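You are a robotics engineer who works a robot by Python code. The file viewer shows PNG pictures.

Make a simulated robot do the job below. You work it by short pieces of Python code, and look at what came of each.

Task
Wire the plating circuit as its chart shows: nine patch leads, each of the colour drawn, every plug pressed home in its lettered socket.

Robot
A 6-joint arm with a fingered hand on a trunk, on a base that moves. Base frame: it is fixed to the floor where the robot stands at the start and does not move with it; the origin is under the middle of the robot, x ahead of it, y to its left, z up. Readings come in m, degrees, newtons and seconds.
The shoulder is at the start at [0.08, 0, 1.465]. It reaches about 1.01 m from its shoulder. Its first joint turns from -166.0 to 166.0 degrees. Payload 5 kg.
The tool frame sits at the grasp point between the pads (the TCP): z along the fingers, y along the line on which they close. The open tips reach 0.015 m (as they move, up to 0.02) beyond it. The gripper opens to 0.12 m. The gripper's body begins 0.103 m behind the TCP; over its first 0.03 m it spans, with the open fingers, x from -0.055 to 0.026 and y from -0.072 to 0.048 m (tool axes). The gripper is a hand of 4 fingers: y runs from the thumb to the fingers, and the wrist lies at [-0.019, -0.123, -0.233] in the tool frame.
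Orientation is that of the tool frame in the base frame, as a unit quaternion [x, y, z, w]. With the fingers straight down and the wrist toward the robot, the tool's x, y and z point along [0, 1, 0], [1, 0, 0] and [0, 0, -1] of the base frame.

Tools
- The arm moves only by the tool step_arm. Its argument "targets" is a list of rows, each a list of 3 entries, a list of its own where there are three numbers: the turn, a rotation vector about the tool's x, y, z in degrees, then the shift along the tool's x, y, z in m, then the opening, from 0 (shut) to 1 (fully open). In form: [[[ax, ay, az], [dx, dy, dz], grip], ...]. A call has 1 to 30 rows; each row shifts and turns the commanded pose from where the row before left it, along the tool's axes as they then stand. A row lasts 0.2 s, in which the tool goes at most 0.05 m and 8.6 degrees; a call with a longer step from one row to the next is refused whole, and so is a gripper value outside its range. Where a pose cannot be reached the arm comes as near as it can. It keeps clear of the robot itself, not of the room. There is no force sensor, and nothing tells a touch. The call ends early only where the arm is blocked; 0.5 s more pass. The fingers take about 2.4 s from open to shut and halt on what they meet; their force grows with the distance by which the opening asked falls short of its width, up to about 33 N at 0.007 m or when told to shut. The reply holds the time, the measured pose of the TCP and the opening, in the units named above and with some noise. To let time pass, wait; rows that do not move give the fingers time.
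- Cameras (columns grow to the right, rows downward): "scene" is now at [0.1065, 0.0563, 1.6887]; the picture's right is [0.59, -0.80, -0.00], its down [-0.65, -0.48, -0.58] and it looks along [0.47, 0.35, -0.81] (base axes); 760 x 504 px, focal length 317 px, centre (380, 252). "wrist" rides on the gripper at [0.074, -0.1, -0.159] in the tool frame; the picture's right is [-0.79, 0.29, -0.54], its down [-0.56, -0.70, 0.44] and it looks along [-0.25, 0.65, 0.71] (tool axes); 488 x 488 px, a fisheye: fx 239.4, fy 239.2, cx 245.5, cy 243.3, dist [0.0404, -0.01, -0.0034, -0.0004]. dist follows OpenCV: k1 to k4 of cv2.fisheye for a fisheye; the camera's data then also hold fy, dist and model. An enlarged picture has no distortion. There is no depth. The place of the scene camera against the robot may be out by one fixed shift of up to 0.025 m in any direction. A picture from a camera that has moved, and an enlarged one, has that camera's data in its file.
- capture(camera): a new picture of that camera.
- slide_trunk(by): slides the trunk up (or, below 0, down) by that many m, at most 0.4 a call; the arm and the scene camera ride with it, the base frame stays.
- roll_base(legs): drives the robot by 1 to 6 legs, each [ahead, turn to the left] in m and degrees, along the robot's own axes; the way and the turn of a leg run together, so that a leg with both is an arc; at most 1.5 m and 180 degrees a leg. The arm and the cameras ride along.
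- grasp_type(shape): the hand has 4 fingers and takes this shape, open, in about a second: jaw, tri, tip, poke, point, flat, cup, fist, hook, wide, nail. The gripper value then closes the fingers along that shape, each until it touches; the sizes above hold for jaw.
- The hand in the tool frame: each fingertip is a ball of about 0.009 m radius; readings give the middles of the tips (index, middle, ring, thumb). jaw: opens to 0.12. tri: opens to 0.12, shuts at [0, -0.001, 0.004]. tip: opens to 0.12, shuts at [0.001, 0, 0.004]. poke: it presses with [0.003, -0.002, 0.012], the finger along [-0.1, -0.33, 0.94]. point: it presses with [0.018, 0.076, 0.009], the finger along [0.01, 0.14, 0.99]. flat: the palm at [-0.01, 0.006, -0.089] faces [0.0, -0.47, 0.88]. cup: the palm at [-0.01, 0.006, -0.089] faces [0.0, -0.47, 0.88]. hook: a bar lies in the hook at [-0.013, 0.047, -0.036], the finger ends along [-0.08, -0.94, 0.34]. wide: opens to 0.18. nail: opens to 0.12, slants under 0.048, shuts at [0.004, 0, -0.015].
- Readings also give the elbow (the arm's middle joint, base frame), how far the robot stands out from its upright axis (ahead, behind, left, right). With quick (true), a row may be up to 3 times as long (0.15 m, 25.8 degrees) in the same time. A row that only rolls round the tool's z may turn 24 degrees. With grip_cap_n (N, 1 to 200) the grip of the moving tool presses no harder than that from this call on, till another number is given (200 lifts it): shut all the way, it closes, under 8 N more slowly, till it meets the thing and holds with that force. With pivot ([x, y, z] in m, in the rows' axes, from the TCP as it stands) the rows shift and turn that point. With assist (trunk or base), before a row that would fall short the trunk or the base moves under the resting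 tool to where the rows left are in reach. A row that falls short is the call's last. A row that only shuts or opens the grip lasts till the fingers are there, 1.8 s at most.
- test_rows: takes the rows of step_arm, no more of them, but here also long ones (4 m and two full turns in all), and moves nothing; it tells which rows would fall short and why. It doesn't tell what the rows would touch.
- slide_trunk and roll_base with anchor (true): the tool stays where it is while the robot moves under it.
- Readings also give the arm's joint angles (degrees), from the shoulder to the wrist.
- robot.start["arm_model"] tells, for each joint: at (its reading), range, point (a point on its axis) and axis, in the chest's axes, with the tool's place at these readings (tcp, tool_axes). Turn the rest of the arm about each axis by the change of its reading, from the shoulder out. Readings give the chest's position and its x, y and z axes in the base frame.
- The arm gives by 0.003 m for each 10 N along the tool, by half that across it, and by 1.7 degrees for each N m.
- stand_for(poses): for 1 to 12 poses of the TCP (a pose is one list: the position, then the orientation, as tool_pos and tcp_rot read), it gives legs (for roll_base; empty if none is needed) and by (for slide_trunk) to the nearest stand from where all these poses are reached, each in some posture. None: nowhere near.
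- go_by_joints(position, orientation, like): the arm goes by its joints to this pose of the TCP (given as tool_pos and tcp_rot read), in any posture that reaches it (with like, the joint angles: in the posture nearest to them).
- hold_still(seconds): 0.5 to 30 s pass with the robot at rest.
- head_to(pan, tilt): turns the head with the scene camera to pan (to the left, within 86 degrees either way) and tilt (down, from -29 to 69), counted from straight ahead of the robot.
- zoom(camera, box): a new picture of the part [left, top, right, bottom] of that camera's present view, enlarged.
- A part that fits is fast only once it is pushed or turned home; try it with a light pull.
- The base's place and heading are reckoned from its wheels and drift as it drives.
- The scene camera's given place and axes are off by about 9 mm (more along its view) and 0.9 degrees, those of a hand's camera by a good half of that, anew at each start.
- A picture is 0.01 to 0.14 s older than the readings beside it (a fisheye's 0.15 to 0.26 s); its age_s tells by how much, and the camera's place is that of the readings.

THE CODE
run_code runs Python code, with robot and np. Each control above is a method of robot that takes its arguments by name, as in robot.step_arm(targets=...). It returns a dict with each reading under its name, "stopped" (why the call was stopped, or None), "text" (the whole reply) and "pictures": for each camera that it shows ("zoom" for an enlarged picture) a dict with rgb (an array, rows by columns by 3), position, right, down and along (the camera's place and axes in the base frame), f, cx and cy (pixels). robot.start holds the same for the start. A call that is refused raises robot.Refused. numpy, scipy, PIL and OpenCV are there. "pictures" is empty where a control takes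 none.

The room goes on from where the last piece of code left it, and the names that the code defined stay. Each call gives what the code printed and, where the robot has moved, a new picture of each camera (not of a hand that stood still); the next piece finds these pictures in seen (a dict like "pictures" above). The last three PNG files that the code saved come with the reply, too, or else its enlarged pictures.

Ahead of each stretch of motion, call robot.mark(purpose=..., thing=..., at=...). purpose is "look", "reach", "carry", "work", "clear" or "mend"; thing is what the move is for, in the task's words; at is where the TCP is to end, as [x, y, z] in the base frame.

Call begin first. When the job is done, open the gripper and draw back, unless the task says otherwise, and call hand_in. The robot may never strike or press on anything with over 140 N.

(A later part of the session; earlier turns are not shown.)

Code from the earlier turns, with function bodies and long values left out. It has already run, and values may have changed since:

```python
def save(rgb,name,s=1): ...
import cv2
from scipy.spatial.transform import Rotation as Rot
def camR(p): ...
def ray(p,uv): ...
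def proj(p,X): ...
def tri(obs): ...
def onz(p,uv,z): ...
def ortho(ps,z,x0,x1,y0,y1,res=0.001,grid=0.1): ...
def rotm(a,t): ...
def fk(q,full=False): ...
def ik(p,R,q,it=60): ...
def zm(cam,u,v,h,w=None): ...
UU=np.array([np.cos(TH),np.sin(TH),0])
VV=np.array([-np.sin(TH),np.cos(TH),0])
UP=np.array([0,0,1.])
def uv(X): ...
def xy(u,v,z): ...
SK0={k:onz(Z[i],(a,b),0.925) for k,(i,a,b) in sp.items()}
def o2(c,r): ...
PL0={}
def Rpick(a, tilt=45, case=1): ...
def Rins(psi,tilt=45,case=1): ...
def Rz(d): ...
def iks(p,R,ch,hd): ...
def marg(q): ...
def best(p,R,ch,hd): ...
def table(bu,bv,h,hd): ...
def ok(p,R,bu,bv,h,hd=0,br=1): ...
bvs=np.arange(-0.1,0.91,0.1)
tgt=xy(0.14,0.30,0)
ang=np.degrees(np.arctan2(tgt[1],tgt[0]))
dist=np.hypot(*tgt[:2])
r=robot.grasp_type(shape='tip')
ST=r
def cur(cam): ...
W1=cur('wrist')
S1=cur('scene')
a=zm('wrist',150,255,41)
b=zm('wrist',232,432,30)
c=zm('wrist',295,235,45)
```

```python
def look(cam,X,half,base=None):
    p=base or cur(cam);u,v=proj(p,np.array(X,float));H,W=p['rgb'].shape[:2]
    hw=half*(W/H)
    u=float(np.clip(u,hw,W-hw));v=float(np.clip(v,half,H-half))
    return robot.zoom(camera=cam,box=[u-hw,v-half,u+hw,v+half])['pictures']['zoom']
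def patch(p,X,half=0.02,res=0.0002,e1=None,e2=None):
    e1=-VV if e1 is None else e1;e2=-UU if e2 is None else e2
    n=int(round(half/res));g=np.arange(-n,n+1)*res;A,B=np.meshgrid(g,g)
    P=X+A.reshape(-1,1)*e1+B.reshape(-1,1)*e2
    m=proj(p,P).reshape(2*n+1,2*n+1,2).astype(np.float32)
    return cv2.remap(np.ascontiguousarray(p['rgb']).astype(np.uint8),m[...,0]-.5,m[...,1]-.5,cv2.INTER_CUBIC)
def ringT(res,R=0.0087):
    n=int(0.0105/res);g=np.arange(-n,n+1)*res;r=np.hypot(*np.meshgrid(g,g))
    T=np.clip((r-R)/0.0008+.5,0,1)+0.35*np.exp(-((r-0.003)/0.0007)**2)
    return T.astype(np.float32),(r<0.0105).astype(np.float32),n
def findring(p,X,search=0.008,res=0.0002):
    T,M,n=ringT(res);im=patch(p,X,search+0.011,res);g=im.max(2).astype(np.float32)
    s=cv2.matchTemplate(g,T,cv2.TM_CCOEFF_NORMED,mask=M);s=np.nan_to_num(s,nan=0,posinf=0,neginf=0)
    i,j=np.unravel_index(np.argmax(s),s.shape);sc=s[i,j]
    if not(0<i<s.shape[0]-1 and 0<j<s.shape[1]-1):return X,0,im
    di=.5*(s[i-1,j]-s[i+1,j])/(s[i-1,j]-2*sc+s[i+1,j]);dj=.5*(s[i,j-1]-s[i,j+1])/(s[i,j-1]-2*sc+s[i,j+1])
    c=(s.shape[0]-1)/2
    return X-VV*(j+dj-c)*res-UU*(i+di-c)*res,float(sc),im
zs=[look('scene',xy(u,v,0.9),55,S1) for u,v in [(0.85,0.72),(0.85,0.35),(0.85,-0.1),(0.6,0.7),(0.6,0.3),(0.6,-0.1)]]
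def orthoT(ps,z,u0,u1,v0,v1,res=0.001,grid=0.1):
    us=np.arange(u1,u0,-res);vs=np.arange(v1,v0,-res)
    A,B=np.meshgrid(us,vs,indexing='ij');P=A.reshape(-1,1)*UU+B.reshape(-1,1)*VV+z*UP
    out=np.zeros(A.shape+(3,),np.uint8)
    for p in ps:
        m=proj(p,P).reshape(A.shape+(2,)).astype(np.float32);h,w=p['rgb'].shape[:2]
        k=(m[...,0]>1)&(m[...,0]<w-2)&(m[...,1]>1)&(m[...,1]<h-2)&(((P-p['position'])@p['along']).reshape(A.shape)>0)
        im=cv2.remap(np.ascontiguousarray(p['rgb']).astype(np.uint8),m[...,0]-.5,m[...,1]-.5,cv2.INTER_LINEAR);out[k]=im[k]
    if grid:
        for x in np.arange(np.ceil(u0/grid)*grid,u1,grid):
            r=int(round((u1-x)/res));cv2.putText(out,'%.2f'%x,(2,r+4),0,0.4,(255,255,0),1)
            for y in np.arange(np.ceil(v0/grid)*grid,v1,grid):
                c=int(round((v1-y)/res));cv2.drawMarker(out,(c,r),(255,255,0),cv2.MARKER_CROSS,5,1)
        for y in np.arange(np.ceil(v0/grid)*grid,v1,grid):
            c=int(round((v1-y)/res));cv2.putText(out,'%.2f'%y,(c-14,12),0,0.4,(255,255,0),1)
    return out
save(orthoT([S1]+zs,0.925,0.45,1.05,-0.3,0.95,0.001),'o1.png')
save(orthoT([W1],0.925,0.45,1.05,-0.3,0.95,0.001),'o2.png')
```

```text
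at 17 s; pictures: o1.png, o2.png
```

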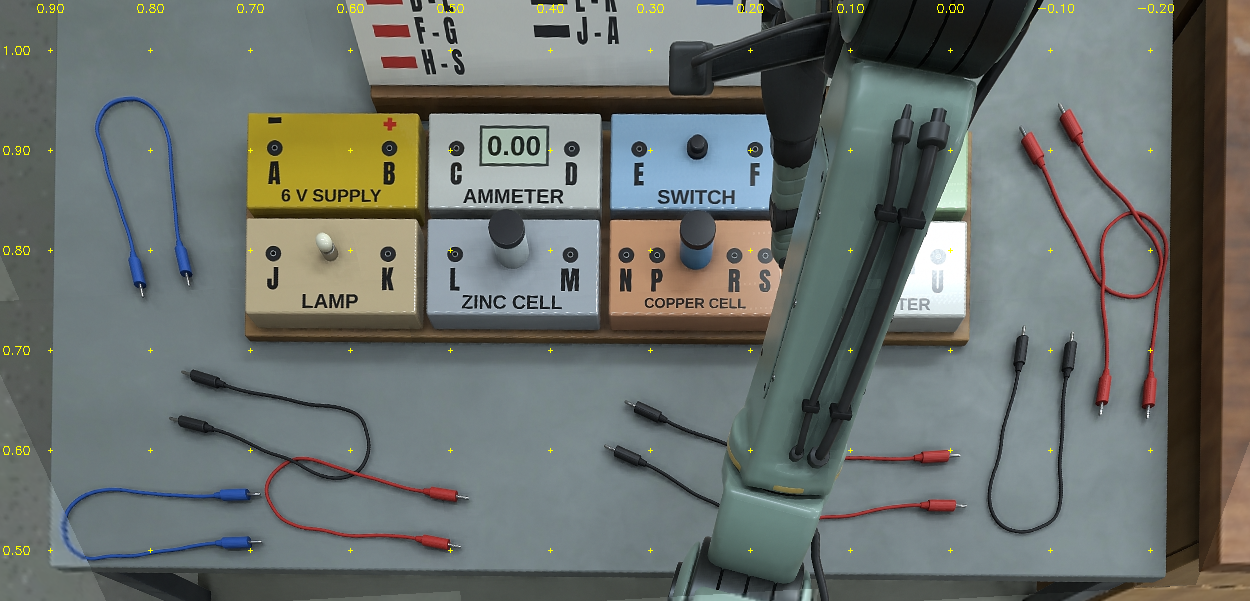

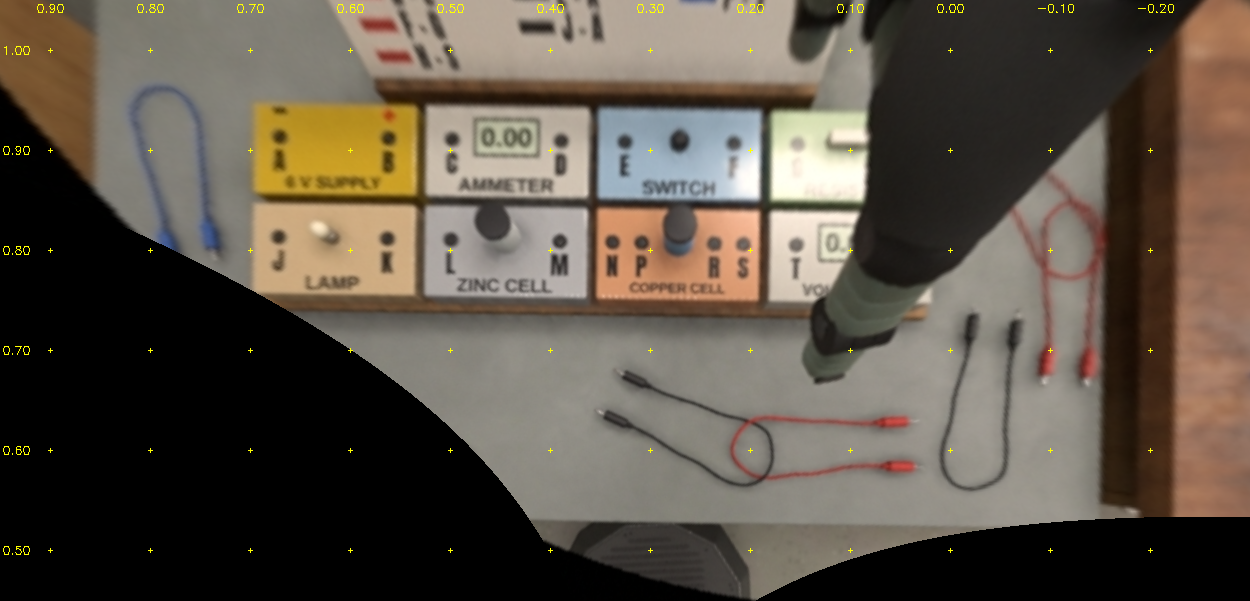

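```python
NAMES='ABCDEFGHJKLMNPRSTU'
def camdir(p,X):
    c=(X-p['position'])@camR(p);return c/np.linalg.norm(c)
def orth(R):
    u,s,vt=np.linalg.svd(R);return u@vt
OBS=[]   # (view id, name, unit direction in camera axes)
VIEWS={} # id -> (camera, position, R)
def addview(i,cam,p): VIEWS[i]=(cam,np.array(p['position']),orth(camR(p)))
def sheet(ims,n=9,size=120):
    ims=[cv2.resize(i,(size,size),interpolation=cv2.INTER_AREA) for i in ims]
    while len(ims)%n: ims.append(np.zeros((size,size,3),np.uint8))
    return np.vstack([np.hstack(ims[i:i+n]) for i in range(0,len(ims),n)])
addview('S1','scene',S1);addview('W1','wrist',W1)
ims=[]
for k in 'ABCDEFJKLMNPRSU':
    X=SK0[k]+0.0075*VV;p=look('scene',X,20,S1);Y,sc,im=findring(p,X);print(k,round(sc,2),uv(Y),end=' | ')
    if sc>.7:OBS.append(('S1',k,camdir(p,Y)))
    ims.append(patch(p,Y,0.015))
wp={'A':(280,136),'B':(389,138),'C':(453,139),'D':(561,141),'E':(625,142),'F':(734,143),'G':(797,144),'J':(279,237),'K':(387,239),'L':(451,240),'M':(560,241),'N':(612,242),'P':(642,243),'R':(714,244),'S':(743,244),'T':(796,245)}
print()
for k,(c,rr) in wp.items():
    X=xy(1.05-rr*.001,0.95-c*.001,0.925);p=look('wrist',X,16,W1);Y,sc,im=findring(p,X,0.004);print(k,round(sc,2),uv(Y),end=' | ')
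    if sc>.7:OBS.append(('W1',k,camdir(p,Y)))
    ims.append(patch(p,Y,0.015))
save(sheet(ims,11,100),'s.png')
```

```text
A 0.78 [0.9027 0.6757 0.925 ] | B 0.77 [0.9025 0.5612 0.925 ] | C 0.77 [0.9024 0.4941 0.925 ] | D 0.78 [0.9019 0.3788 0.925 ] | E 0.79 [0.9017 0.3113 0.925 ] | F 0.79 [0.9012 0.1954 0.925 ] | J 0.76 [0.7973 0.6773 0.925 ] | K 0.77 [0.7968 0.5626 0.925 ] | L 0.77 [0.7963 0.4952 0.925 ] | M 0.77 [0.7958 0.3802 0.925 ] | N 0.78 [0.7955 0.3242 0.925 ] | P 0.79 [0.7953 0.2931 0.925 ] | R 0.79 [0.7948 0.2161 0.925 ] | S 0.56 [0.7949 0.185  0.925 ] | U 0.79 [0.7934 0.0121 0.925 ] | 
A 0.69 [0.9143 0.6715 0.925 ] | B 0.69 [0.9126 0.5622 0.925 ] | C 0.69 [0.9117 0.4984 0.925 ] | D 0.69 [0.9102 0.389  0.925 ] | E 0.69 [0.9092 0.3254 0.925 ] | F 0.69 [0.9075 0.2161 0.925 ] | G 0.69 [0.9068 0.1522 0.925 ] | J 0.69 [0.8128 0.6732 0.925 ] | K 0.68 [0.811  0.5638 0.925 ] | L 0.67 [0.8103 0.4992 0.925 ] | M 0.67 [0.8086 0.391  0.925 ] | N 0.68 [0.8082 0.3371 0.925 ] | P 0.68 [0.8077 0.3078 0.925 ] | R 0.69 [0.8064 0.2364 0.925 ] | S 0.69 [0.8056 0.2068 0.925 ] | T 0.69 [0.8046 0.1538 0.925 ] |
at 24 s; pictures: s.png
```

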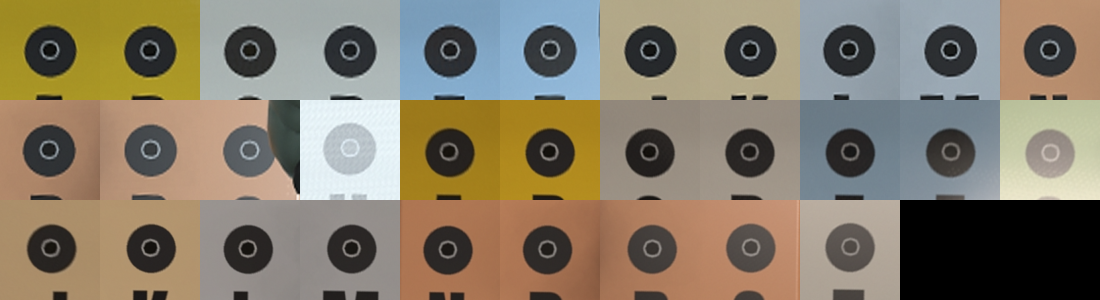

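```python
from scipy.optimize import least_squares
from scipy import ndimage as ndi
def ringT(res,R=0.008):
    n=int((R+0.0022)/res);g=np.arange(-n,n+1)*res;r=np.hypot(*np.meshgrid(g,g))
    T=np.clip((r-R)/0.0008+.5,0,1)+0.45*np.exp(-((r-R*0.335)/0.0005)**2)
    return T.astype(np.float32),(r<R+0.0022).astype(np.float32),n
def findring(p,X,search=0.008,res=0.0002,Rs=(0.0072,0.0076,0.008,0.0084)):
    im=patch(p,X,search+0.011,res);g=im.max(2).astype(np.float32);bst=None
    for R in Rs:
        T,M,n=ringT(res,R);s=np.nan_to_num(cv2.matchTemplate(g,T,cv2.TM_CCOEFF_NORMED,mask=M),nan=0,posinf=0,neginf=0)
        if bst is None or s.max()>bst.max():bst=s
    s=bst;i,j=np.unravel_index(np.argmax(s),s.shape);sc=s[i,j]
    if not(0<i<s.shape[0]-1 and 0<j<s.shape[1]-1):return X,0,im
    di=.5*(s[i-1,j]-s[i+1,j])/(s[i-1,j]-2*sc+s[i+1,j]);dj=.5*(s[i,j-1]-s[i,j+1])/(s[i,j-1]-2*sc+s[i,j+1])
    c=(s.shape[0]-1)/2
    return X-VV*(j+dj-c)*res-UU*(i+di-c)*res,float(sc),im
OBS=[]
for k in 'ABCDEFJKLMNPRSU':
    X=SK0[k]+0.0075*VV;p=look('scene',X,20,S1);Y,sc,im=findring(p,X);print(k,round(sc,2),uv(Y)[:2],end=' | ')
    if sc>.85:OBS.append(('S1',k,camdir(p,Y)))
for k,(c,rr) in wp.items():
    X=xy(1.05-rr*.001,0.95-c*.001,0.925);p=look('wrist',X,16,W1);Y,sc,im=findring(p,X,0.004);print(k,round(sc,2),uv(Y)[:2],end=' | ')
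    if sc>.85:OBS.append(('W1',k,camdir(p,Y)))
# grid model
GI={'A':(1,0,-1),'B':(1,0,1),'C':(1,1,-1),'D':(1,1,1),'E':(1,2,-1),'F':(1,2,1),'G':(1,3,-1),'H':(1,3,1),'J':(0,0,-1),'K':(0,0,1),'L':(0,1,-1),'M':(0,1,1),'N':(0,2,-2),'P':(0,2,-3),'R':(0,2,3),'S':(0,2,2),'T':(0,3,-1),'U':(0,3,1)}
def grid(g):
    u0,v0,z,th,du,dv,o1,o2_,o3=g;out={}
    e1=Rz(th)@UU;e2=Rz(th)@VV
    for k,(r_,m,o) in GI.items():
        out[k]=xy(u0,v0,z)+e1*du*r_-e2*(dv*(m-1.5)+np.sign(o)*(o1,o2_,o3)[abs(o)-1])
    return out
G=np.array([0.795,0.345,0.89,0,0.11,0.19,0.06,0.072,0.04]);CW=np.zeros(6);CS={}
def corr(P,R,c): return P+R@c[:3],R@Rot.from_rotvec(c[3:]).as_matrix()
VERR={}
def BA(verbose=True):
    global G,CW,SK,CS,VERR
    ids=list(VIEWS);sg=sorted({VIEWS[i][0] for i in ids if VIEWS[i][0]!='wrist'})
    def un(x): return x[:9],x[9:15],{s:x[15+6*n:21+6*n] for n,s in enumerate(sg)},{i:x[15+6*len(sg)+6*n:21+6*len(sg)+6*n] for n,i in enumerate(ids)}
    by={i:[(k,d) for j,k,d in OBS if j==i] for i in ids}
    def f(x):
        g,cw,cs,ve=un(x);S=grid(g);res=[cw[:3]/0.004,cw[3:]/0.007]
        for s in sg:res+=[cs[s][:3]/0.015,cs[s][3:]/0.012]
        for i in ids:
            cam,P,R=VIEWS[i];P,R=corr(P,R,(cw if cam=='wrist' else cs[cam])+ve[i])
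            res+=[ve[i][:3]/0.0003,ve[i][3:]/0.0009]
            if by[i]:
                c=(np.array([S[k] for k,d in by[i]])-P)@R;c/=np.linalg.norm(c,axis=1)[:,None]
                res.append(np.cross(c,np.array([d for k,d in by[i]])).ravel()/(0.0003 if cam=='wrist' else 0.0002))
        return np.concatenate(res)
    x0=np.r_[G,CW,np.concatenate([CS.get(s,np.zeros(6)) for s in sg]),np.concatenate([VERR.get(i,np.zeros(6)) for i in ids])]
    s=least_squares(f,x0,loss='soft_l1',f_scale=2,x_scale='jac');G,CW,CS,VERR=un(s.x);SK=grid(G)
    sd=np.sqrt(np.diag(np.linalg.inv(s.jac.T@s.jac)))
    if verbose:
        print('rms',np.sqrt(np.mean(s.fun**2)).round(2),'G',G,'\n sd',sd[:9],'\nCW',CW,'sd',sd[9:15],'\nCS',CS)
print();BA()
```

```text
A 0.96 [0.9024 0.6756] | B 0.96 [0.9021 0.5611] | C 0.96 [0.9019 0.494 ] | D 0.97 [0.9015 0.3787] | E 0.97 [0.9014 0.3113] | F 0.97 [0.901  0.1953] | J 0.96 [0.797  0.6771] | K 0.96 [0.7965 0.5625] | L 0.96 [0.7961 0.4954] | M 0.96 [0.7955 0.38  ] | N 0.97 [0.7953 0.3242] | P 0.97 [0.7952 0.2933] | R 0.97 [0.7947 0.216 ] | S 0.73 [0.7946 0.1854] | U 0.96 [0.7937 0.0121] | A 0.97 [0.9135 0.6715] | B 0.97 [0.9119 0.5622] | C 0.97 [0.911  0.4984] | D 0.97 [0.9093 0.389 ] | E 0.97 [0.9084 0.3253] | F 0.96 [0.9068 0.2159] | G 0.92 [0.9059 0.1522] | J 0.97 [0.8131 0.6727] | K 0.97 [0.8115 0.5635] | L 0.96 [0.8106 0.4997] | M 0.96 [0.8089 0.3905] | N 0.98 [0.8082 0.3376] | P 0.97 [0.8077 0.3085] | R 0.97 [0.8066 0.2357] | S 0.98 [0.8061 0.2065] | T 0.97 [0.8053 0.1537] | 
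rms 0.18 G [ 0.8325  0.3664  0.8752 -0.7926  0.1132  0.1954  0.0617  0.074   0.0411] 
 sd [0.0082 0.0047 0.014  0.3546 0.0033 0.0058 0.0018 0.0022 0.0012] 
CW [ 0.0004  0.0003  0.0001 -0.0015 -0.0018 -0.0012] sd [0.0039 0.0039 0.004  0.0037 0.0031 0.0045] 
CS {'scene': array([-0.008 , -0.0002,  0.0006,  0.0018, -0.0092,  0.0072])}
at 33 s; pictures: 091_zoom.png, 092_zoom.png, 093_zoom.png
```

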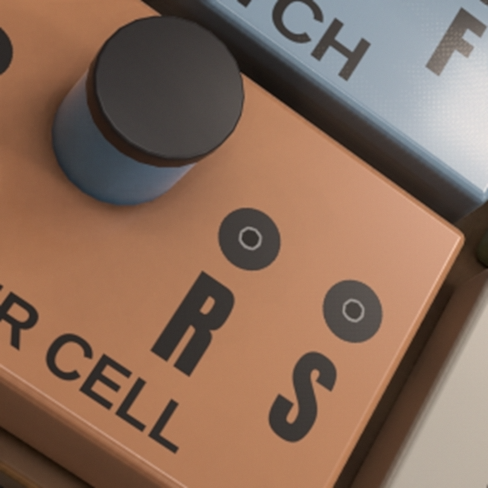

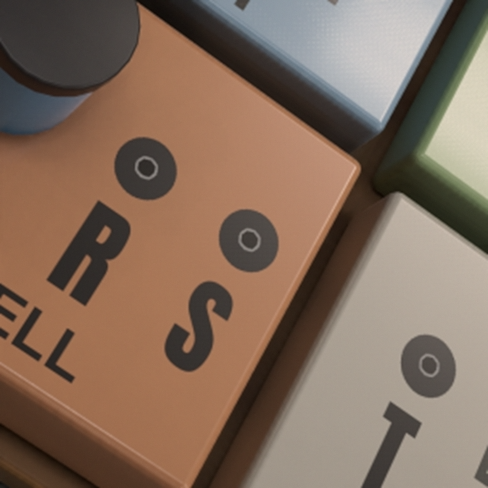

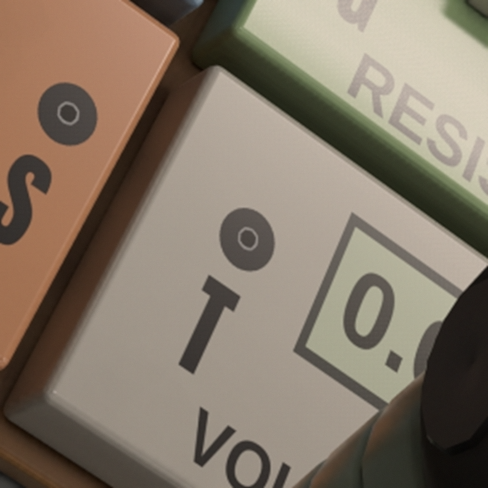

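```python
SG='scene'
def fix(p,ve=None):
    q=dict(p);wrist=np.linalg.norm(np.array(p['position'])-S1['position'])>0.15 and p['rgb'].shape[1]==488
    c=CW if p['rgb'].shape[1]==488 else CS[SG]
    if ve is not None:c=c+ve
    P,R=corr(np.array(p['position']),orth(camR(p)),c);q.update(position=P,right=R[:,0],down=R[:,1],along=R[:,2]);return q
def remap(c,r_,z):
    X=xy(1.05-r_*.001,0.95-c*.001,0.925);return onz(fix(S1),proj(S1,X),z)
pl={'b1a':((138,272),(142,297)),'b1b':((184,261),(189,286)),'b2a':((235,495),(261,494)),'b2b':((235,543),(261,541)),
'kLa':((203,378),(182,373)),'kLb':((191,425),(169,419)),'rLa':((443,494),(469,498)),'rLb':((436,543),(461,547)),
'kMa':((646,411),(625,402)),'kMb':((626,455),(604,447)),'rMa':((935,457),(960,455)),'rMb':((940,506),(967,505)),
'kRa':((1021,348),(1024,326)),'kRb':((1069,353),(1072,331)),'rNa':((1103,388),(1100,415)),'rNb':((1150,391),(1147,418)),'rFa':((1031,146),(1020,127)),'rFb':((1070,122),(1059,103))}
ZT=G[2]-0.035
for k,(a,b) in pl.items():
    A=remap(*a,ZT+.007);B=remap(*b,ZT+.007);d=B-A;PL0[k]=(A,d/np.linalg.norm(d));print(k,uv(A),round(np.degrees(np.arctan2(d@VV,d@UU))),end=' | ')
print('edge',uv(remap(500,572,ZT)),uv(remap(1165,575,ZT)),uv(remap(52,567,ZT)))
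SK0=dict(SK)
for bu in (0.128,0.18):
  for h in (1.40,1.465,1.52):table(bu,0.2985,h,3.2)
```

```text
b1a [0.8378 0.8858 0.8472] -171 | b1b [0.8496 0.8343 0.8472] -169 | b2a [0.5893 0.7773 0.8472] -88 | b2b [0.5361 0.7773 0.8472] -86 | kLa [0.7194 0.8131 0.8472] 76 | kLb [0.6673 0.8265 0.8472] 75 | rLa [0.5892 0.5459 0.8472] -99 | rLb [0.5351 0.5537 0.8472] -99 | kMa [0.6796 0.3214 0.8472] 66 | kMb [0.6312 0.3435 0.8472] 70 | rMa [0.627  0.0044 0.8472] -86 | rMb [ 0.5732 -0.001   0.8472] -88 | kRa [ 0.746  -0.0896  0.8472] -8 | kRb [ 0.7401 -0.1418  0.8472] -8 | rNa [ 0.7015 -0.1788  0.8472] 174 | rNb [ 0.6979 -0.2298  0.8472] 174 | rFa [ 0.9675 -0.1007  0.8472] 30 | rFb [ 0.9933 -0.1432  0.8472] 30 | edge [0.5048 0.4842 0.8402] [ 0.4985 -0.2505  0.8402] [0.5125 0.9877 0.8402]
stand 0.128 0.2985 1.4 3.2
 case 1 b1a:- b2a:- kLa:6/71 rLa:- kMa:3/39 rMa:1/1 kRa:10/62 rNa:- rFa:-
 case -1 b1a:- b2a:- kLa:- rLa:7/7 kMa:-10/-10 rMa:-5/37 kRa:27/16 rNa:- rFa:-
 psi 0 A:- J:- C:- L:17/33 E:6/44 N:-2/39 G:-4/55 T:5/52 H:6/50 U:12/60
 psi 45 A:- J:-6/53 C:10/60 L:11/59 E:-13/69 N:-10/47 G:4/68 T:5/51 H:17/58 U:17/56
 psi 90 A:16/32 J:1/69 C:23/60 L:17/55 E:32/49 N:30/41 G:37/28 T:28/28 H:- U:26/25
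 psi 135 A:- J:39/30 C:- L:24/24 E:- N:11/11 G:- T:- H:- U:-
stand 0.128 0.2985 1.465 3.2
 case 1 b1a:- b2a:- kLa:14/57 rLa:- kMa:-6/50 rMa:10/-7 kRa:16/71 rNa:- rFa:-
 case -1 b1a:- b2a:- kLa:- rLa:13/13 kMa:-1/-5 rMa:-2/48 kRa:- rNa:- rFa:-
 psi 0 A:- J:- C:- L:30/30 E:- N:7/46 G:0/39 T:-3/60 H:-6/31 U:11/70
 psi 45 A:- J:4/36 C:9/46 L:12/68 E:-12/63 N:-9/57 G:8/59 T:8/60 H:25/43 U:21/65
 psi 90 A:- J:6/59 C:30/46 L:21/64 E:37/38 N:33/48 G:- T:35/29 H:- U:31/12
 psi 135 A:- J:- C:- L:31/16 E:- N:20/3 G:- T:- H:- U:-
stand 0.128 0.2985 1.52 3.2
 case 1 b1a:- b2a:- kLa:34/39 rLa:- kMa:1/58 rMa:- kRa:28/57 rNa:- rFa:-
 case -1 b1a:- b2a:- kLa:- rLa:20/20 kMa:10/6 rMa:2/59 kRa:- rNa:- rFa:-
 psi 0 A:- J:- C:- L:- E:- N:16/52 G:- T:-4/64 H:- U:2/59
 psi 45 A:- J:- C:-2/24 L:3/65 E:-10/50 N:-7/67 G:17/45 T:13/70 H:- U:28/57
 psi 90 A:- J:14/44 C:24/24 L:27/58 E:26/22 N:37/40 G:- T:41/20 H:- U:-
 psi 135 A:- J:- C:- L:- E:- N:- G:- T:- H:- U:-
stand 0.18 0.2985 1.4 3.2
 case 1 b1a:- b2a:- kLa:10/66 rLa:-14/-14 kMa:-2/33 rMa:-1/-1 kRa:5/54 rNa:- rFa:-1/27
 case -1 b1a:- b2a:- kLa:30/11 rLa:1/1 kMa:-14/-14 rMa:-10/32 kRa:21/18 rNa:- rFa:-
 psi 0 A:- J:- C:- L:13/27 E:0/45 N:-4/35 G:2/56 T:7/50 H:13/65 U:9/53
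 psi 45 A:-4/32 J:-5/54 C:10/64 L:13/50 E:-12/59 N:-9/39 G:4/62 T:7/42 H:16/62 U:19/52
 psi 90 A:7/54 J:-3/64 C:20/58 L:15/48 E:31/44 N:30/39 G:34/34 T:24/24 H:19/14 U:20/20
 psi 135 A:- J:37/39 C:25/14 L:20/20 E:- N:6/6 G:- T:1/-4 H:- U:-
stand 0.18 0.2985 1.465 3.2
 case 1 b1a:- b2a:- kLa:17/66 rLa:- kMa:-5/45 rMa:7/-2 kRa:10/66 rNa:- rFa:-
 case -1 b1a:- b2a:- kLa:- rLa:8/8 kMa:-6/-7 rMa:-9/43 kRa:30/6 rNa:- rFa:-
 psi 0 A:- J:- C:- L:23/34 E:10/49 N:5/41 G:-8/59 T:0/58 H:4/54 U:13/63
 psi 45 A:- J:-1/52 C:12/62 L:10/60 E:-11/69 N:-8/48 G:8/72 T:10/52 H:22/60 U:23/61
 psi 90 A:16/38 J:0/70 C:25/61 L:19/57 E:35/43 N:33/46 G:41/24 T:30/30 H:- U:27/18
 psi 135 A:- J:40/28 C:- L:27/23 E:- N:13/10 G:- T:- H:- U:-
stand 0.18 0.2985 1.52 3.2
 case 1 b1a:- b2a:- kLa:31/51 rLa:- kMa:5/51 rMa:15/-5 kRa:19/66 rNa:- rFa:-
 case -1 b1a:- b2a:- kLa:- rLa:14/14 kMa:2/1 rMa:-7/53 kRa:- rNa:- rFa:-
 psi 0 A:- J:- C:- L:32/32 E:24/30 N:13/47 G:3/45 T:-8/65 H:-5/38 U:8/72
 psi 45 A:- J:13/35 C:2/49 L:2/70 E:-10/65 N:-6/58 G:14/61 T:14/61 H:31/46 U:28/56
 psi 90 A:- J:5/59 C:33/50 L:24/62 E:40/34 N:36/41 G:- T:36/22 H:- U:31/6
 psi 135 A:- J:19/11 C:- L:33/14 E:- N:20/0 G:- T:- H:- U:-
at 33 s; pictures: none, as the robot has not moved
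```

```python
from scipy.spatial.transform import Slerp
def pose(r): return np.array(r['tool_pos']),Rot.from_quat(r['tcp_rot']).as_matrix()
def chest(r):
    a=np.array(r['chest axes']);return np.array(r['chest position']),np.degrees(np.arctan2(a[0,1],a[0,0]))
CMD=pose(ST);GRIP=1.0;BR=1
def dense(wps,blend=0.45,n=40):
    # corner-rounded path through poses
    P=[np.array(w[0],float) for w in wps];Rs=Rot.from_matrix([w[1] for w in wps]);N=len(wps)
    def lin(i,t): return P[i]+(P[i+1]-P[i])*t,Rs[i]*Rot.from_rotvec((Rs[i].inv()*Rs[i+1]).as_rotvec()*t)
    L=[max(np.linalg.norm(P[i+1]-P[i]),0.15*(Rs[i].inv()*Rs[i+1]).magnitude(),1e-6) for i in range(N-1)]
    bl=[0]+[(wps[i][2] if len(wps[i])>2 else blend*min(L[i-1],L[i])) for i in range(1,N-1)]+[0]
    out=[]
    for i in range(N-1):
        t0=min(bl[i]/L[i],.5);t1=1-min(bl[i+1]/L[i],.5)
        for t in np.linspace(t0,t1,n):out.append(lin(i,t)+(i+t,))
        if i<N-2 and bl[i+1]>0:
            t2=min(bl[i+1]/L[i+1],.5)
            for s in np.linspace(0,1,n)[1:-1]:
                a=lin(i,t1+(1-t1)*s);b=lin(i+1,t2*s)
                out.append((a[0]+(b[0]-a[0])*s,a[1]*Rot.from_rotvec((a[1].inv()*b[1]).as_rotvec()*s),i+t1+(1-t1+t2)*s))
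    return [(p,R.as_matrix(),s) for p,R,s in out]
def jpath(ps,st=None,dz=0):
    st=st or ST;ch,hd=chest(st);ch=ch+dz*UP;q=np.array(st['joint angles']);Q=[]
    for w in ps:
        s=iks(w[0],w[1],ch,hd)
        if not s: Q.append(None);continue
        q=min(s,key=lambda a:np.abs(a-q).sum());Q.append(q)
    return Q
HS=np.array([[0.001,0.016,0.004,.009],[0,-0.016,0.004,.009],[0.003,0.024,-0.018,.011],[0.006,0.036,-0.045,.012],[0.008,0.038,-0.09,.014],[0,-0.024,-0.018,.012],[0.003,-0.04,-0.05,.017],[0.005,-0.045,-0.085,.022],
 [-0.012,-0.004,-0.05,.009],[-0.013,0.018,-0.046,.010],[-0.014,0.038,-0.052,.012],[-0.0325,-0.008,-0.064,.009],[-0.035,0.014,-0.056,.010],[-0.037,0.036,-0.06,.012],[-0.045,0.02,-0.1,.016],[-0.04,-0.03,-0.125,.022],[0.005,0.02,-0.11,.022],[0,-0.045,-0.125,.028],
 [-0.019,-0.06,-0.15,.042],[0.074,-0.1,-0.159,.028],[0.04,-0.09,-0.17,.02],[-0.019,-0.09,-0.19,.048],[-0.019,-0.123,-0.233,.06]])
def clear(p,R,q=None,st=None):
    C=HS[:,:3]@R.T+p;rad=HS[:,3]
    if q is not None:
        ch,hd=chest(st or ST);ps=fk(q,True)[2]@Rz(hd).T+ch
        C=np.vstack([C,ps[2],(ps[2]+ps[4])/2]);rad=np.r_[rad,.07,.06]
    u=C@UU-G[0];v=C@VV-G[1];z=C[:,2]
    dt=z-ZT-rad
    def box(u0,u1,v0,v1,z1): return np.sqrt(np.maximum(0,np.maximum(u0-u,u-u1))**2+np.maximum(0,np.maximum(v0-v,v-v1))**2+np.maximum(0,z-z1)**2)-rad
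    db=box(-0.07,0.17,-0.395,0.395,G[2]);dc=box(0.175,0.30,-0.28,0.28,G[2]+0.3)
    return np.minimum(dt,db)[2:].min(),dc.min(),np.minimum(dt,db)[:2].min()
def mkrows(wps,grip=None,v=0.04,w=7.0,vend=None,gspan=(0,1),check=True,acc=3.0):
    D=dense([CMD]+list(wps));Q=jpath(D)
    if any(q is None for q in Q): raise Exception('out of reach at %s'%[round(d[2],2) for d,q in zip(D,Q) if q is None][::10])
    Q=np.array(Q);mg=[marg(q) for q in Q];jump=np.abs(np.diff(Q,axis=0)).max()
    cl=np.array([clear(d[0],d[1],q) for d,q in zip(D[::4]+[D[-1]],list(Q[::4])+[Q[-1]])]).min(0)
    ds=np.array([max(np.linalg.norm(b[0]-a[0])/v,np.degrees(Rot.from_matrix(a[1].T@b[1]).magnitude())/w,np.abs(qb-qa).max()/11,1e-9) for a,b,qa,qb in zip(D,D[1:],Q,Q[1:])])
    s=np.r_[0,np.cumsum(ds)];S=s[-1]
    ta=min(acc,np.sqrt(S*acc));Tt=S+acc if S>acc else 2*ta;n=max(1,int(np.ceil(Tt-0.3)));t=np.linspace(0,Tt,n+1)[1:]
    vm=ta/acc;ss=np.where(t<ta,.5*t*t/acc,np.where(t>Tt-ta,S-.5*(Tt-t)**2/acc,.5*ta*vm+vm*(t-ta)))
    idx=np.interp(ss,s,np.arange(len(D)));rows=[];pc,Rc=CMD;g1=GRIP if grip is None else grip;poses=[]
    for k,x in enumerate(idx):
        i=min(int(x),len(D)-2);f=x-i;p=D[i][0]+(D[i+1][0]-D[i][0])*f;R=D[i][1]@Rot.from_rotvec(Rot.from_matrix(D[i][1].T@D[i+1][1]).as_rotvec()*f).as_matrix()
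        gg=float(np.clip(((k+1)/n-gspan[0])/max(gspan[1]-gspan[0],1e-6),0,1))
        rows.append([np.degrees(Rot.from_matrix(Rc.T@R).as_rotvec()).tolist(),(Rc.T@(p-pc)).tolist(),float(GRIP+(g1-GRIP)*gg)]);pc,Rc=p,R;poses.append((p,R))
    print('plan: rows',n,'margin %.0f'%min(mg),'jump %.0f'%jump,'min|j6| %.0f'%np.abs(Q[:,5]).min(),'clear',cl.round(3),'qend',Q[-1].round(0))
    if check and (min(mg)<1 or jump>25 or cl[0]<0.0 or cl[1]<0.005): raise Exception('bad plan')
    return rows,poses
def show(r):
    p,R=pose(r);e=p-CMD[0]
    print('t',r['time'],'stop',r['stopped'],'tcp',uv(p),'err mm',(uv(e)*1000).round(1),'deg',np.degrees(Rot.from_matrix(CMD[1].T@R).as_rotvec()).round(2),'w',r['grip_width'],'tips',r['fingertips'][0],r['fingertips'][3])
def run(rows,poses,**kw):
    global CMD,GRIP,ST
    for i in range(0,len(rows),30):
        r=robot.step_arm(targets=rows[i:i+30],**kw);ST=r;j=min(i+30,len(rows))-1;CMD=poses[j];GRIP=rows[j][2]
        if r['stopped'] or np.linalg.norm(pose(r)[0]-CMD[0])>0.012:
            show(r);print(r['text']);CMD=pose(r);raise Exception('stopped')
    show(r);return r
def go(wps,grip=None,kw={},**a):
    return run(*mkrows(wps,grip,**a),**kw)
A,d=PL0['kMa'];Rg=Rpick(d,45,1);pre=A+UP*0.075-d*0.02
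rows,poses=mkrows([(pre,Rg)],0.3)
print(robot.test_rows(targets=rows)['text'])
robot.mark(purpose='reach',thing='black lead, first plug',at=pre.tolist())
r=run(rows,poses);print(r['text'])
```

```text
plan: rows 11 margin 1 jump 2 min|j6| 59 clear [0.083 0.239 0.07 ] qend [ 25. -11.   0. 110.  40. -59.   8.]
every row is in reach
fingertips at the last pose, as now bent (base frame): [[0.661, 0.427, 0.92], [0.58, 0.392, 0.952], [0.572, 0.372, 0.945], [0.525, 0.453, 0.92]]
t 38.2 stop None tcp [0.6705 0.3048 0.9203] err mm [-1.1  1.6 -1.9] deg [ 0.01 -0.13  0.24] w 0.0423 tips [0.0, 0.0297, 0.0056] [0.0003, -0.0307, 0.0029]
time: 38.2
tool_pos: [0.5925, 0.4375, 0.9203]
tcp_rot: [0.717, 0.583, 0.295, -0.242]
grip_width: 0.0423
shape: tip
fingertips: [[0.0, 0.0297, 0.0056], [-0.0124, -0.0045, -0.0545], [-0.0324, -0.0079, -0.0649], [0.0003, -0.0307, 0.0029]]
joint angles: [25.2, -11.1, 0.0, 110.0, 39.9, -58.6, 8.8]
elbow: [0.0995, 0.3471, 1.0568]
joints allow a turn about the tool's z of: [90.0, -130.0]
trunk travel left (down, up): [-0.744, 0.096]
robot x, y, heading: [0.0647, 0.315, 15.2]
stands out: [0.59, 0.296, 0.338, 0.338]
chest position: [0.0632, 0.3187, 1.4655]
chest axes: [[0.9652, 0.2616, -0.0002], [-0.2616, 0.9652, 0.0001], [0.0003, -0.0001, 1.0]]
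head pan, tilt: [0.1, 54.9]
at 38 s; pictures: scene, wrist
```

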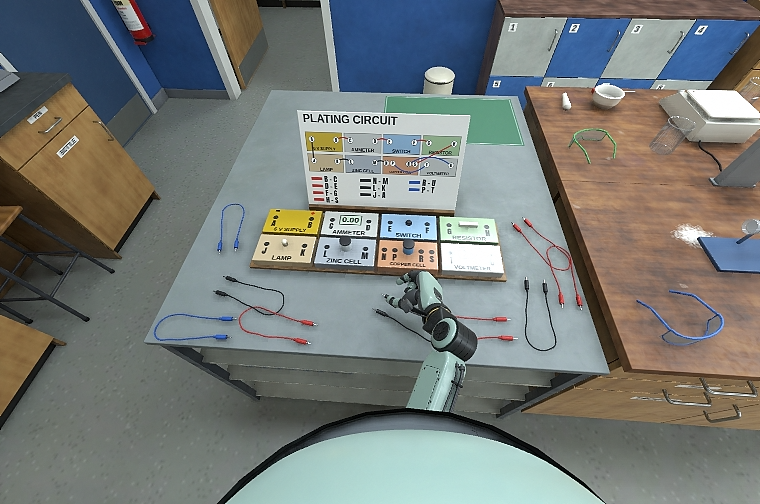

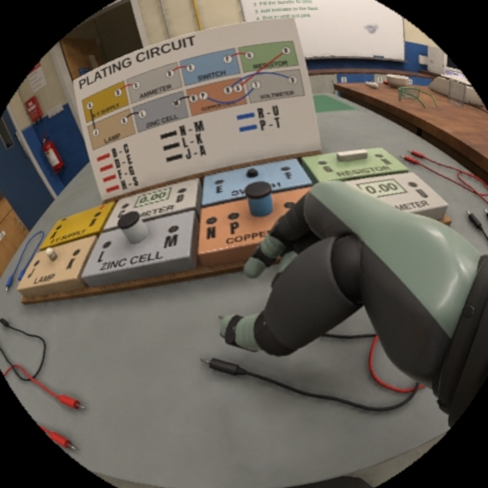

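```python
def sight(vid,cam,names,search=0.006,thr=0.85,half=None,verbose=True,tag=None):
    p0=cur(cam);addview(vid,tag or ('wrist' if cam=='wrist' else SG),p0);pf=fix(p0);n=0
    for k in names:
        X=SK[k];c=camdir(pf,X)
        if c[2]<0.42:continue
        dist=np.linalg.norm(X-pf['position']);h=half or float(np.clip(p0['f']*(search+0.016)/dist*1.15,12,60))
        try:p=look(cam,X,h,pf)
        except robot.Refused:continue
        q=fix(p);Y,sc,im=findring(q,X,search)
        if verbose:print(k,round(sc,2),(uv(Y-X)[:2]*1000).round(1),end=' | ')
        if sc>thr:OBS.append((vid,k,camdir(q,Y)));n+=1
    if verbose:print()
    return n
sight('W2','wrist',NAMES,0.02);sight('S2','scene',NAMES,0.004);BA()
a=look('scene',pose(ST)[0]+[0,-0.03,0.02],42)
b=look('wrist',PL0['kMb'][0]+0.02*UU,50)
save(a['rgb'],'a.png');save(b['rgb'],'b.png')
```

```text
A 0.97 [9.1 7.9] | B 0.97 [8.5 5.9] | C 0.97 [8.2 4.7] | D 0.97 [7.6 2.7] | E 0.97 [7.4 1.6] | F 0.96 [ 6.8 -0.4] | G 0.97 [ 6.4 -1.6] | H 0.97 [ 5.8 -3.6] | J 0.97 [7.9 9.2] | K 0.97 [7.3 7. ] | L 0.96 [6.9 5.7] | M 0.96 [6.3 3.5] | N 0.98 [6.  2.4] | P 0.97 [5.9 1.8] | R 0.74 [5.6 0.4] | S 0.42 [ 5.5 15.5] | T 0.44 [ 12.9 -13.4] | U 0.97 [ 4.6 -3.6] | 
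A 0.98 [-0.1  0. ] | B 0.97 [-0.1  0. ] | C 0.98 [-0.1  0. ] | D 0.98 [-0.1  0. ] | E 0.98 [-0.  0.] | F 0.98 [-0.1  0. ] | G 0.98 [-0.1  0. ] | H 0.98 [-0.1  0. ] | J 0.98 [-0.1  0. ] | K 0.98 [-0.1 -0. ] | L 0.97 [-0. -0.] | M 0.98 [-0.  0.] | N 0.98 [-0.  0.] | P 0.98 [-0. -0.] | R 0.97 [-0.  0.] | S 0.98 [-0.  0.] | T 0.96 [-0.   0.1] | U 0.96 [-0.1  0.1] | 
rms 0.28 G [ 0.8294  0.3656  0.8842 -0.6622  0.1114  0.1925  0.0608  0.073   0.0405] 
 sd [0.0038 0.0015 0.0032 0.1331 0.0008 0.0015 0.0005 0.0006 0.0003] 
CW [ 0.0029 -0.0015 -0.0012 -0.0008 -0.0055 -0.0045] sd [0.0023 0.0013 0.0038 0.001  0.0018 0.0019] 
CS {'scene': array([-0.0063, -0.0042,  0.0061,  0.0006, -0.0106,  0.0054])}
at 38 s; pictures: a.png, b.png
```

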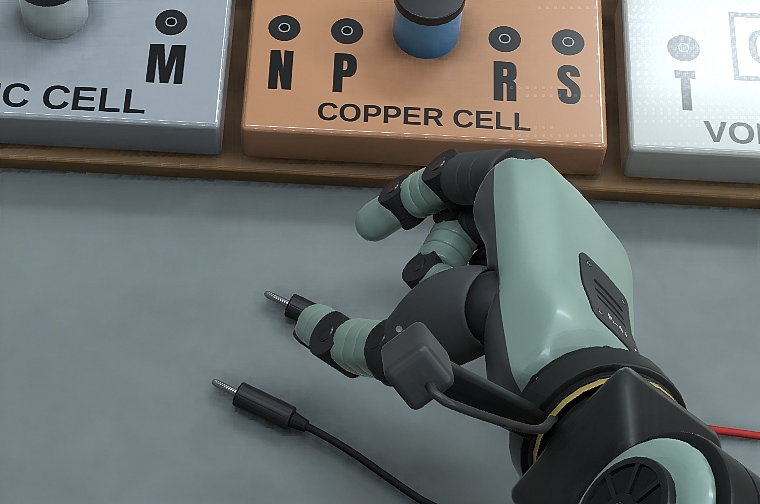

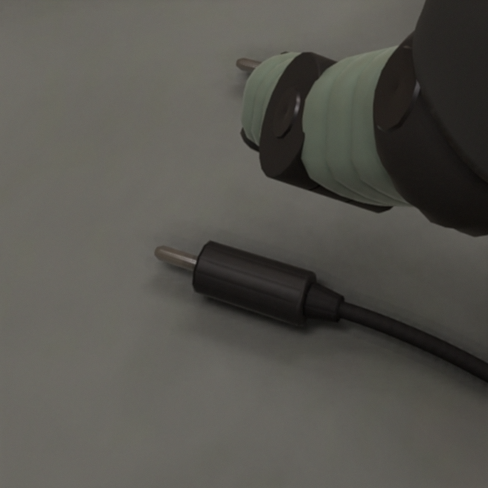

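```python
af=fix(a,VERR['S2']);bf=fix(b,VERR['W2'])
pts={}
for n,ua,ub in [('tip',(212,381),(154.5,250.5)),('rel',(306,426),(342,310)),('tipA',(265,293),(236,62))]:
    X,e=tri([(af,ua),(bf,ub)]);pts[n]=X;print(n,uv(X),np.round(e,4))
print('len',np.linalg.norm(pts['tip']-pts['rel']))
def circ(im,p,X,r,col,s=1):
    d=X-p['position'];d/=np.linalg.norm(d);e1=np.cross(d,UP);e1/=np.linalg.norm(e1);e2=np.cross(d,e1);t=np.linspace(0,2*np.pi,40)
    m=proj(p,X+r*(np.cos(t)[:,None]*e1+np.sin(t)[:,None]*e2))
    cv2.polylines(im,[np.round((m*s-.5)*16).astype(np.int32)],False,col,1,cv2.LINE_AA,4)
def tipsW(r=None):
    r=r or ST;p,R=pose(r);return np.array(r['fingertips'])@R.T+p
def up(p,s,gamma=1):
    im=cv2.resize(np.ascontiguousarray(p['rgb']).astype(np.uint8),None,fx=s,fy=s,interpolation=cv2.INTER_CUBIC)
    return (255*(im/255.)**gamma).astype(np.uint8)
T=tipsW()
c=fix(look('wrist',T[[0,3]].mean(0),55),VERR['W2']);d=fix(look('scene',T[[0,3]].mean(0),24),VERR['S2'])
for nm,p,s in (('a.png',c,2),('b.png',d,1.5)):
    im=up(p,s,.7)
    for X in T:circ(im,p,X,0.009,(255,255,0),s)
    save(im,nm)
e=pts['tip']-pts['rel'];e/=np.linalg.norm(e)
im=patch(bf,(pts['tip']+pts['rel'])/2,0.035,0.0001,e,np.cross(e,(pts['tip']-bf['position'])/np.linalg.norm(np.cross(e,pts['tip']-bf['position']))))
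im=(255*(im/255.)**.6).astype(np.uint8)
for k in range(0,701,50):cv2.line(im,(k,0),(k,200),(255,255,0),1);cv2.line(im,(0,k),(50,k),(255,255,0),1)
save(im,'c.png')
```

```text
tip [0.645  0.3675 0.8504] [0. 0.]
rel [0.6248 0.3215 0.8489] [0.0004 0.0004]
tipA [0.6927 0.3449 0.8515] [0. 0.]
len 0.05028594838548268
at 38 s; pictures: a.png, b.png, c.png
```

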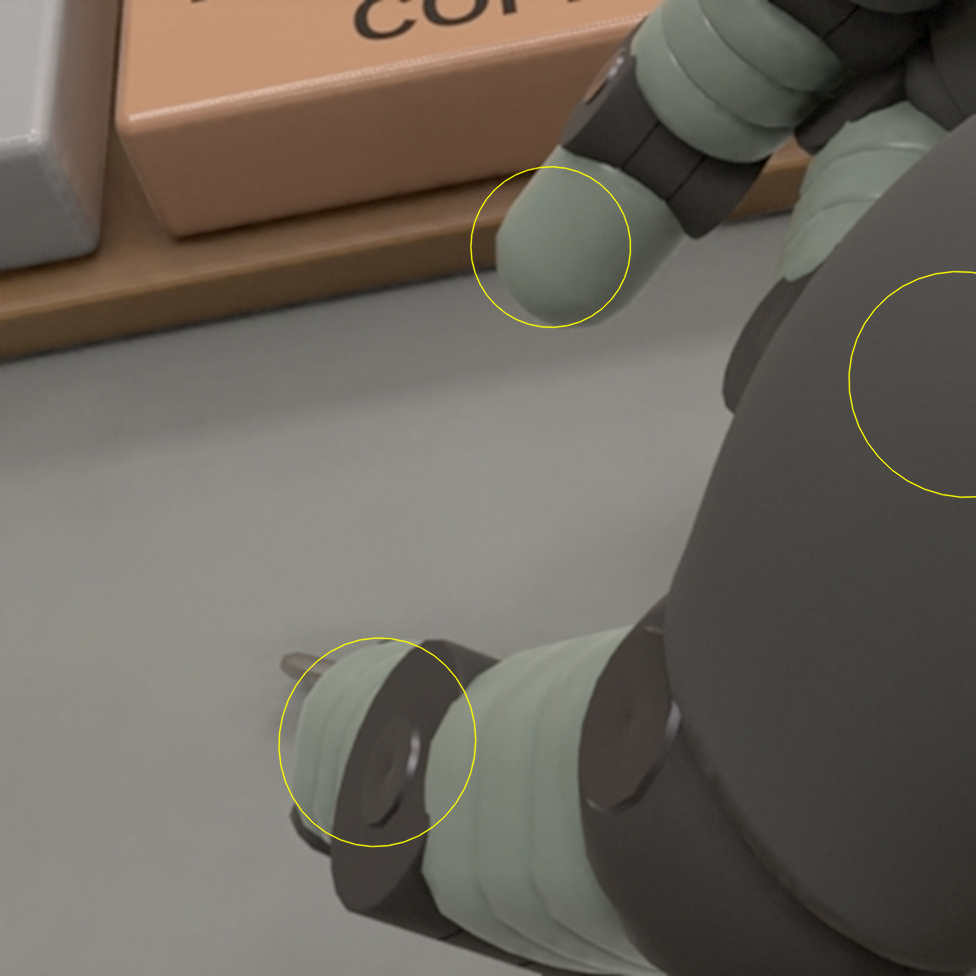

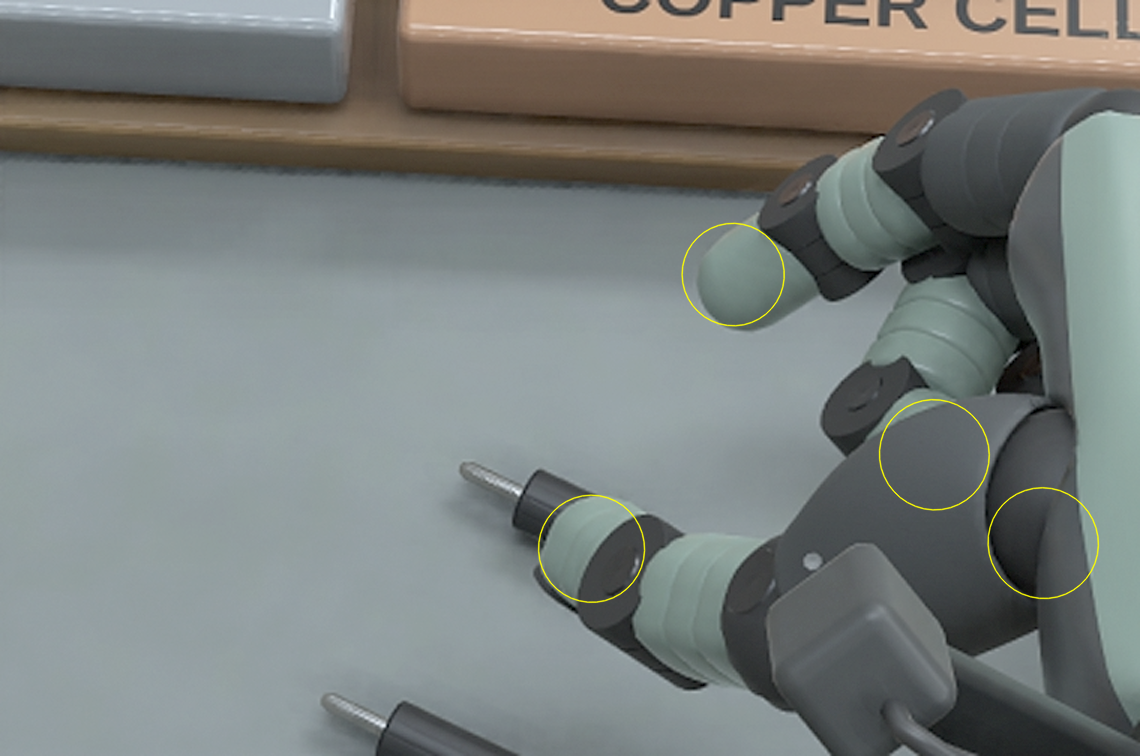

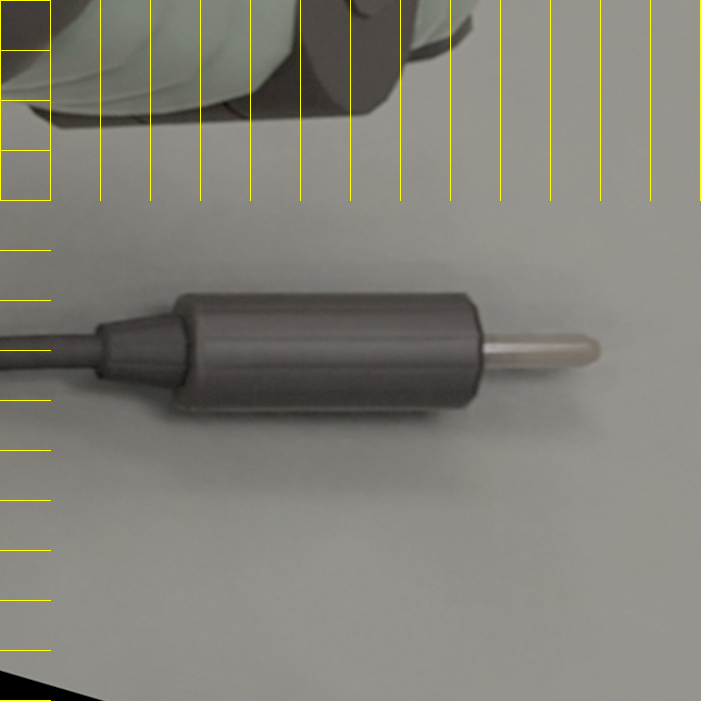

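```python
def pair(X,vs='S2',vw='W2',half=0.035,res=0.0002):
    out=[]
    for cam,vid in (('scene',vs),('wrist',vw)):
        p0=cur(cam);pf=fix(p0,VERR.get(vid))
        try:q=fix(look(cam,X,max(12,p0['f']*half*1.3/np.linalg.norm(X-pf['position'])),pf),VERR.get(vid))
        except robot.Refused as e:q=pf
        out.append(patch(q,X,half,res))
    return out
ims=[]
for k in ['rLa','rLb','kRa','rFa']:
    X=PL0[k][0].copy();X[2]=0.851;X=onz(fix(S1),proj(S1,xy(1.05-pl[k][0][1]*.001,0.95-pl[k][0][0]*.001,0.925)),0.851);ims.append(np.vstack(pair(X)));print(k,uv(X))
im=np.hstack(ims)
for k in range(0,im.shape[1],351):
    for j in range(25,351,50):cv2.line(im,(k+j,0),(k+j,702),(255,255,0),1)
save((255*(im/255.)**.7).astype(np.uint8),'a.png');print(uv(bf['position']),uv(af['position']))
```

```text
rLa [0.5917 0.5436 0.851 ]
rLb [0.538  0.5512 0.851 ]
kRa [ 0.7486 -0.0866  0.851 ]
rFa [ 0.9681 -0.0971  0.851 ]
[0.5546 0.2864 1.0853] [0.2581 0.3131 1.6852]
at 38 s; pictures: a.png
```

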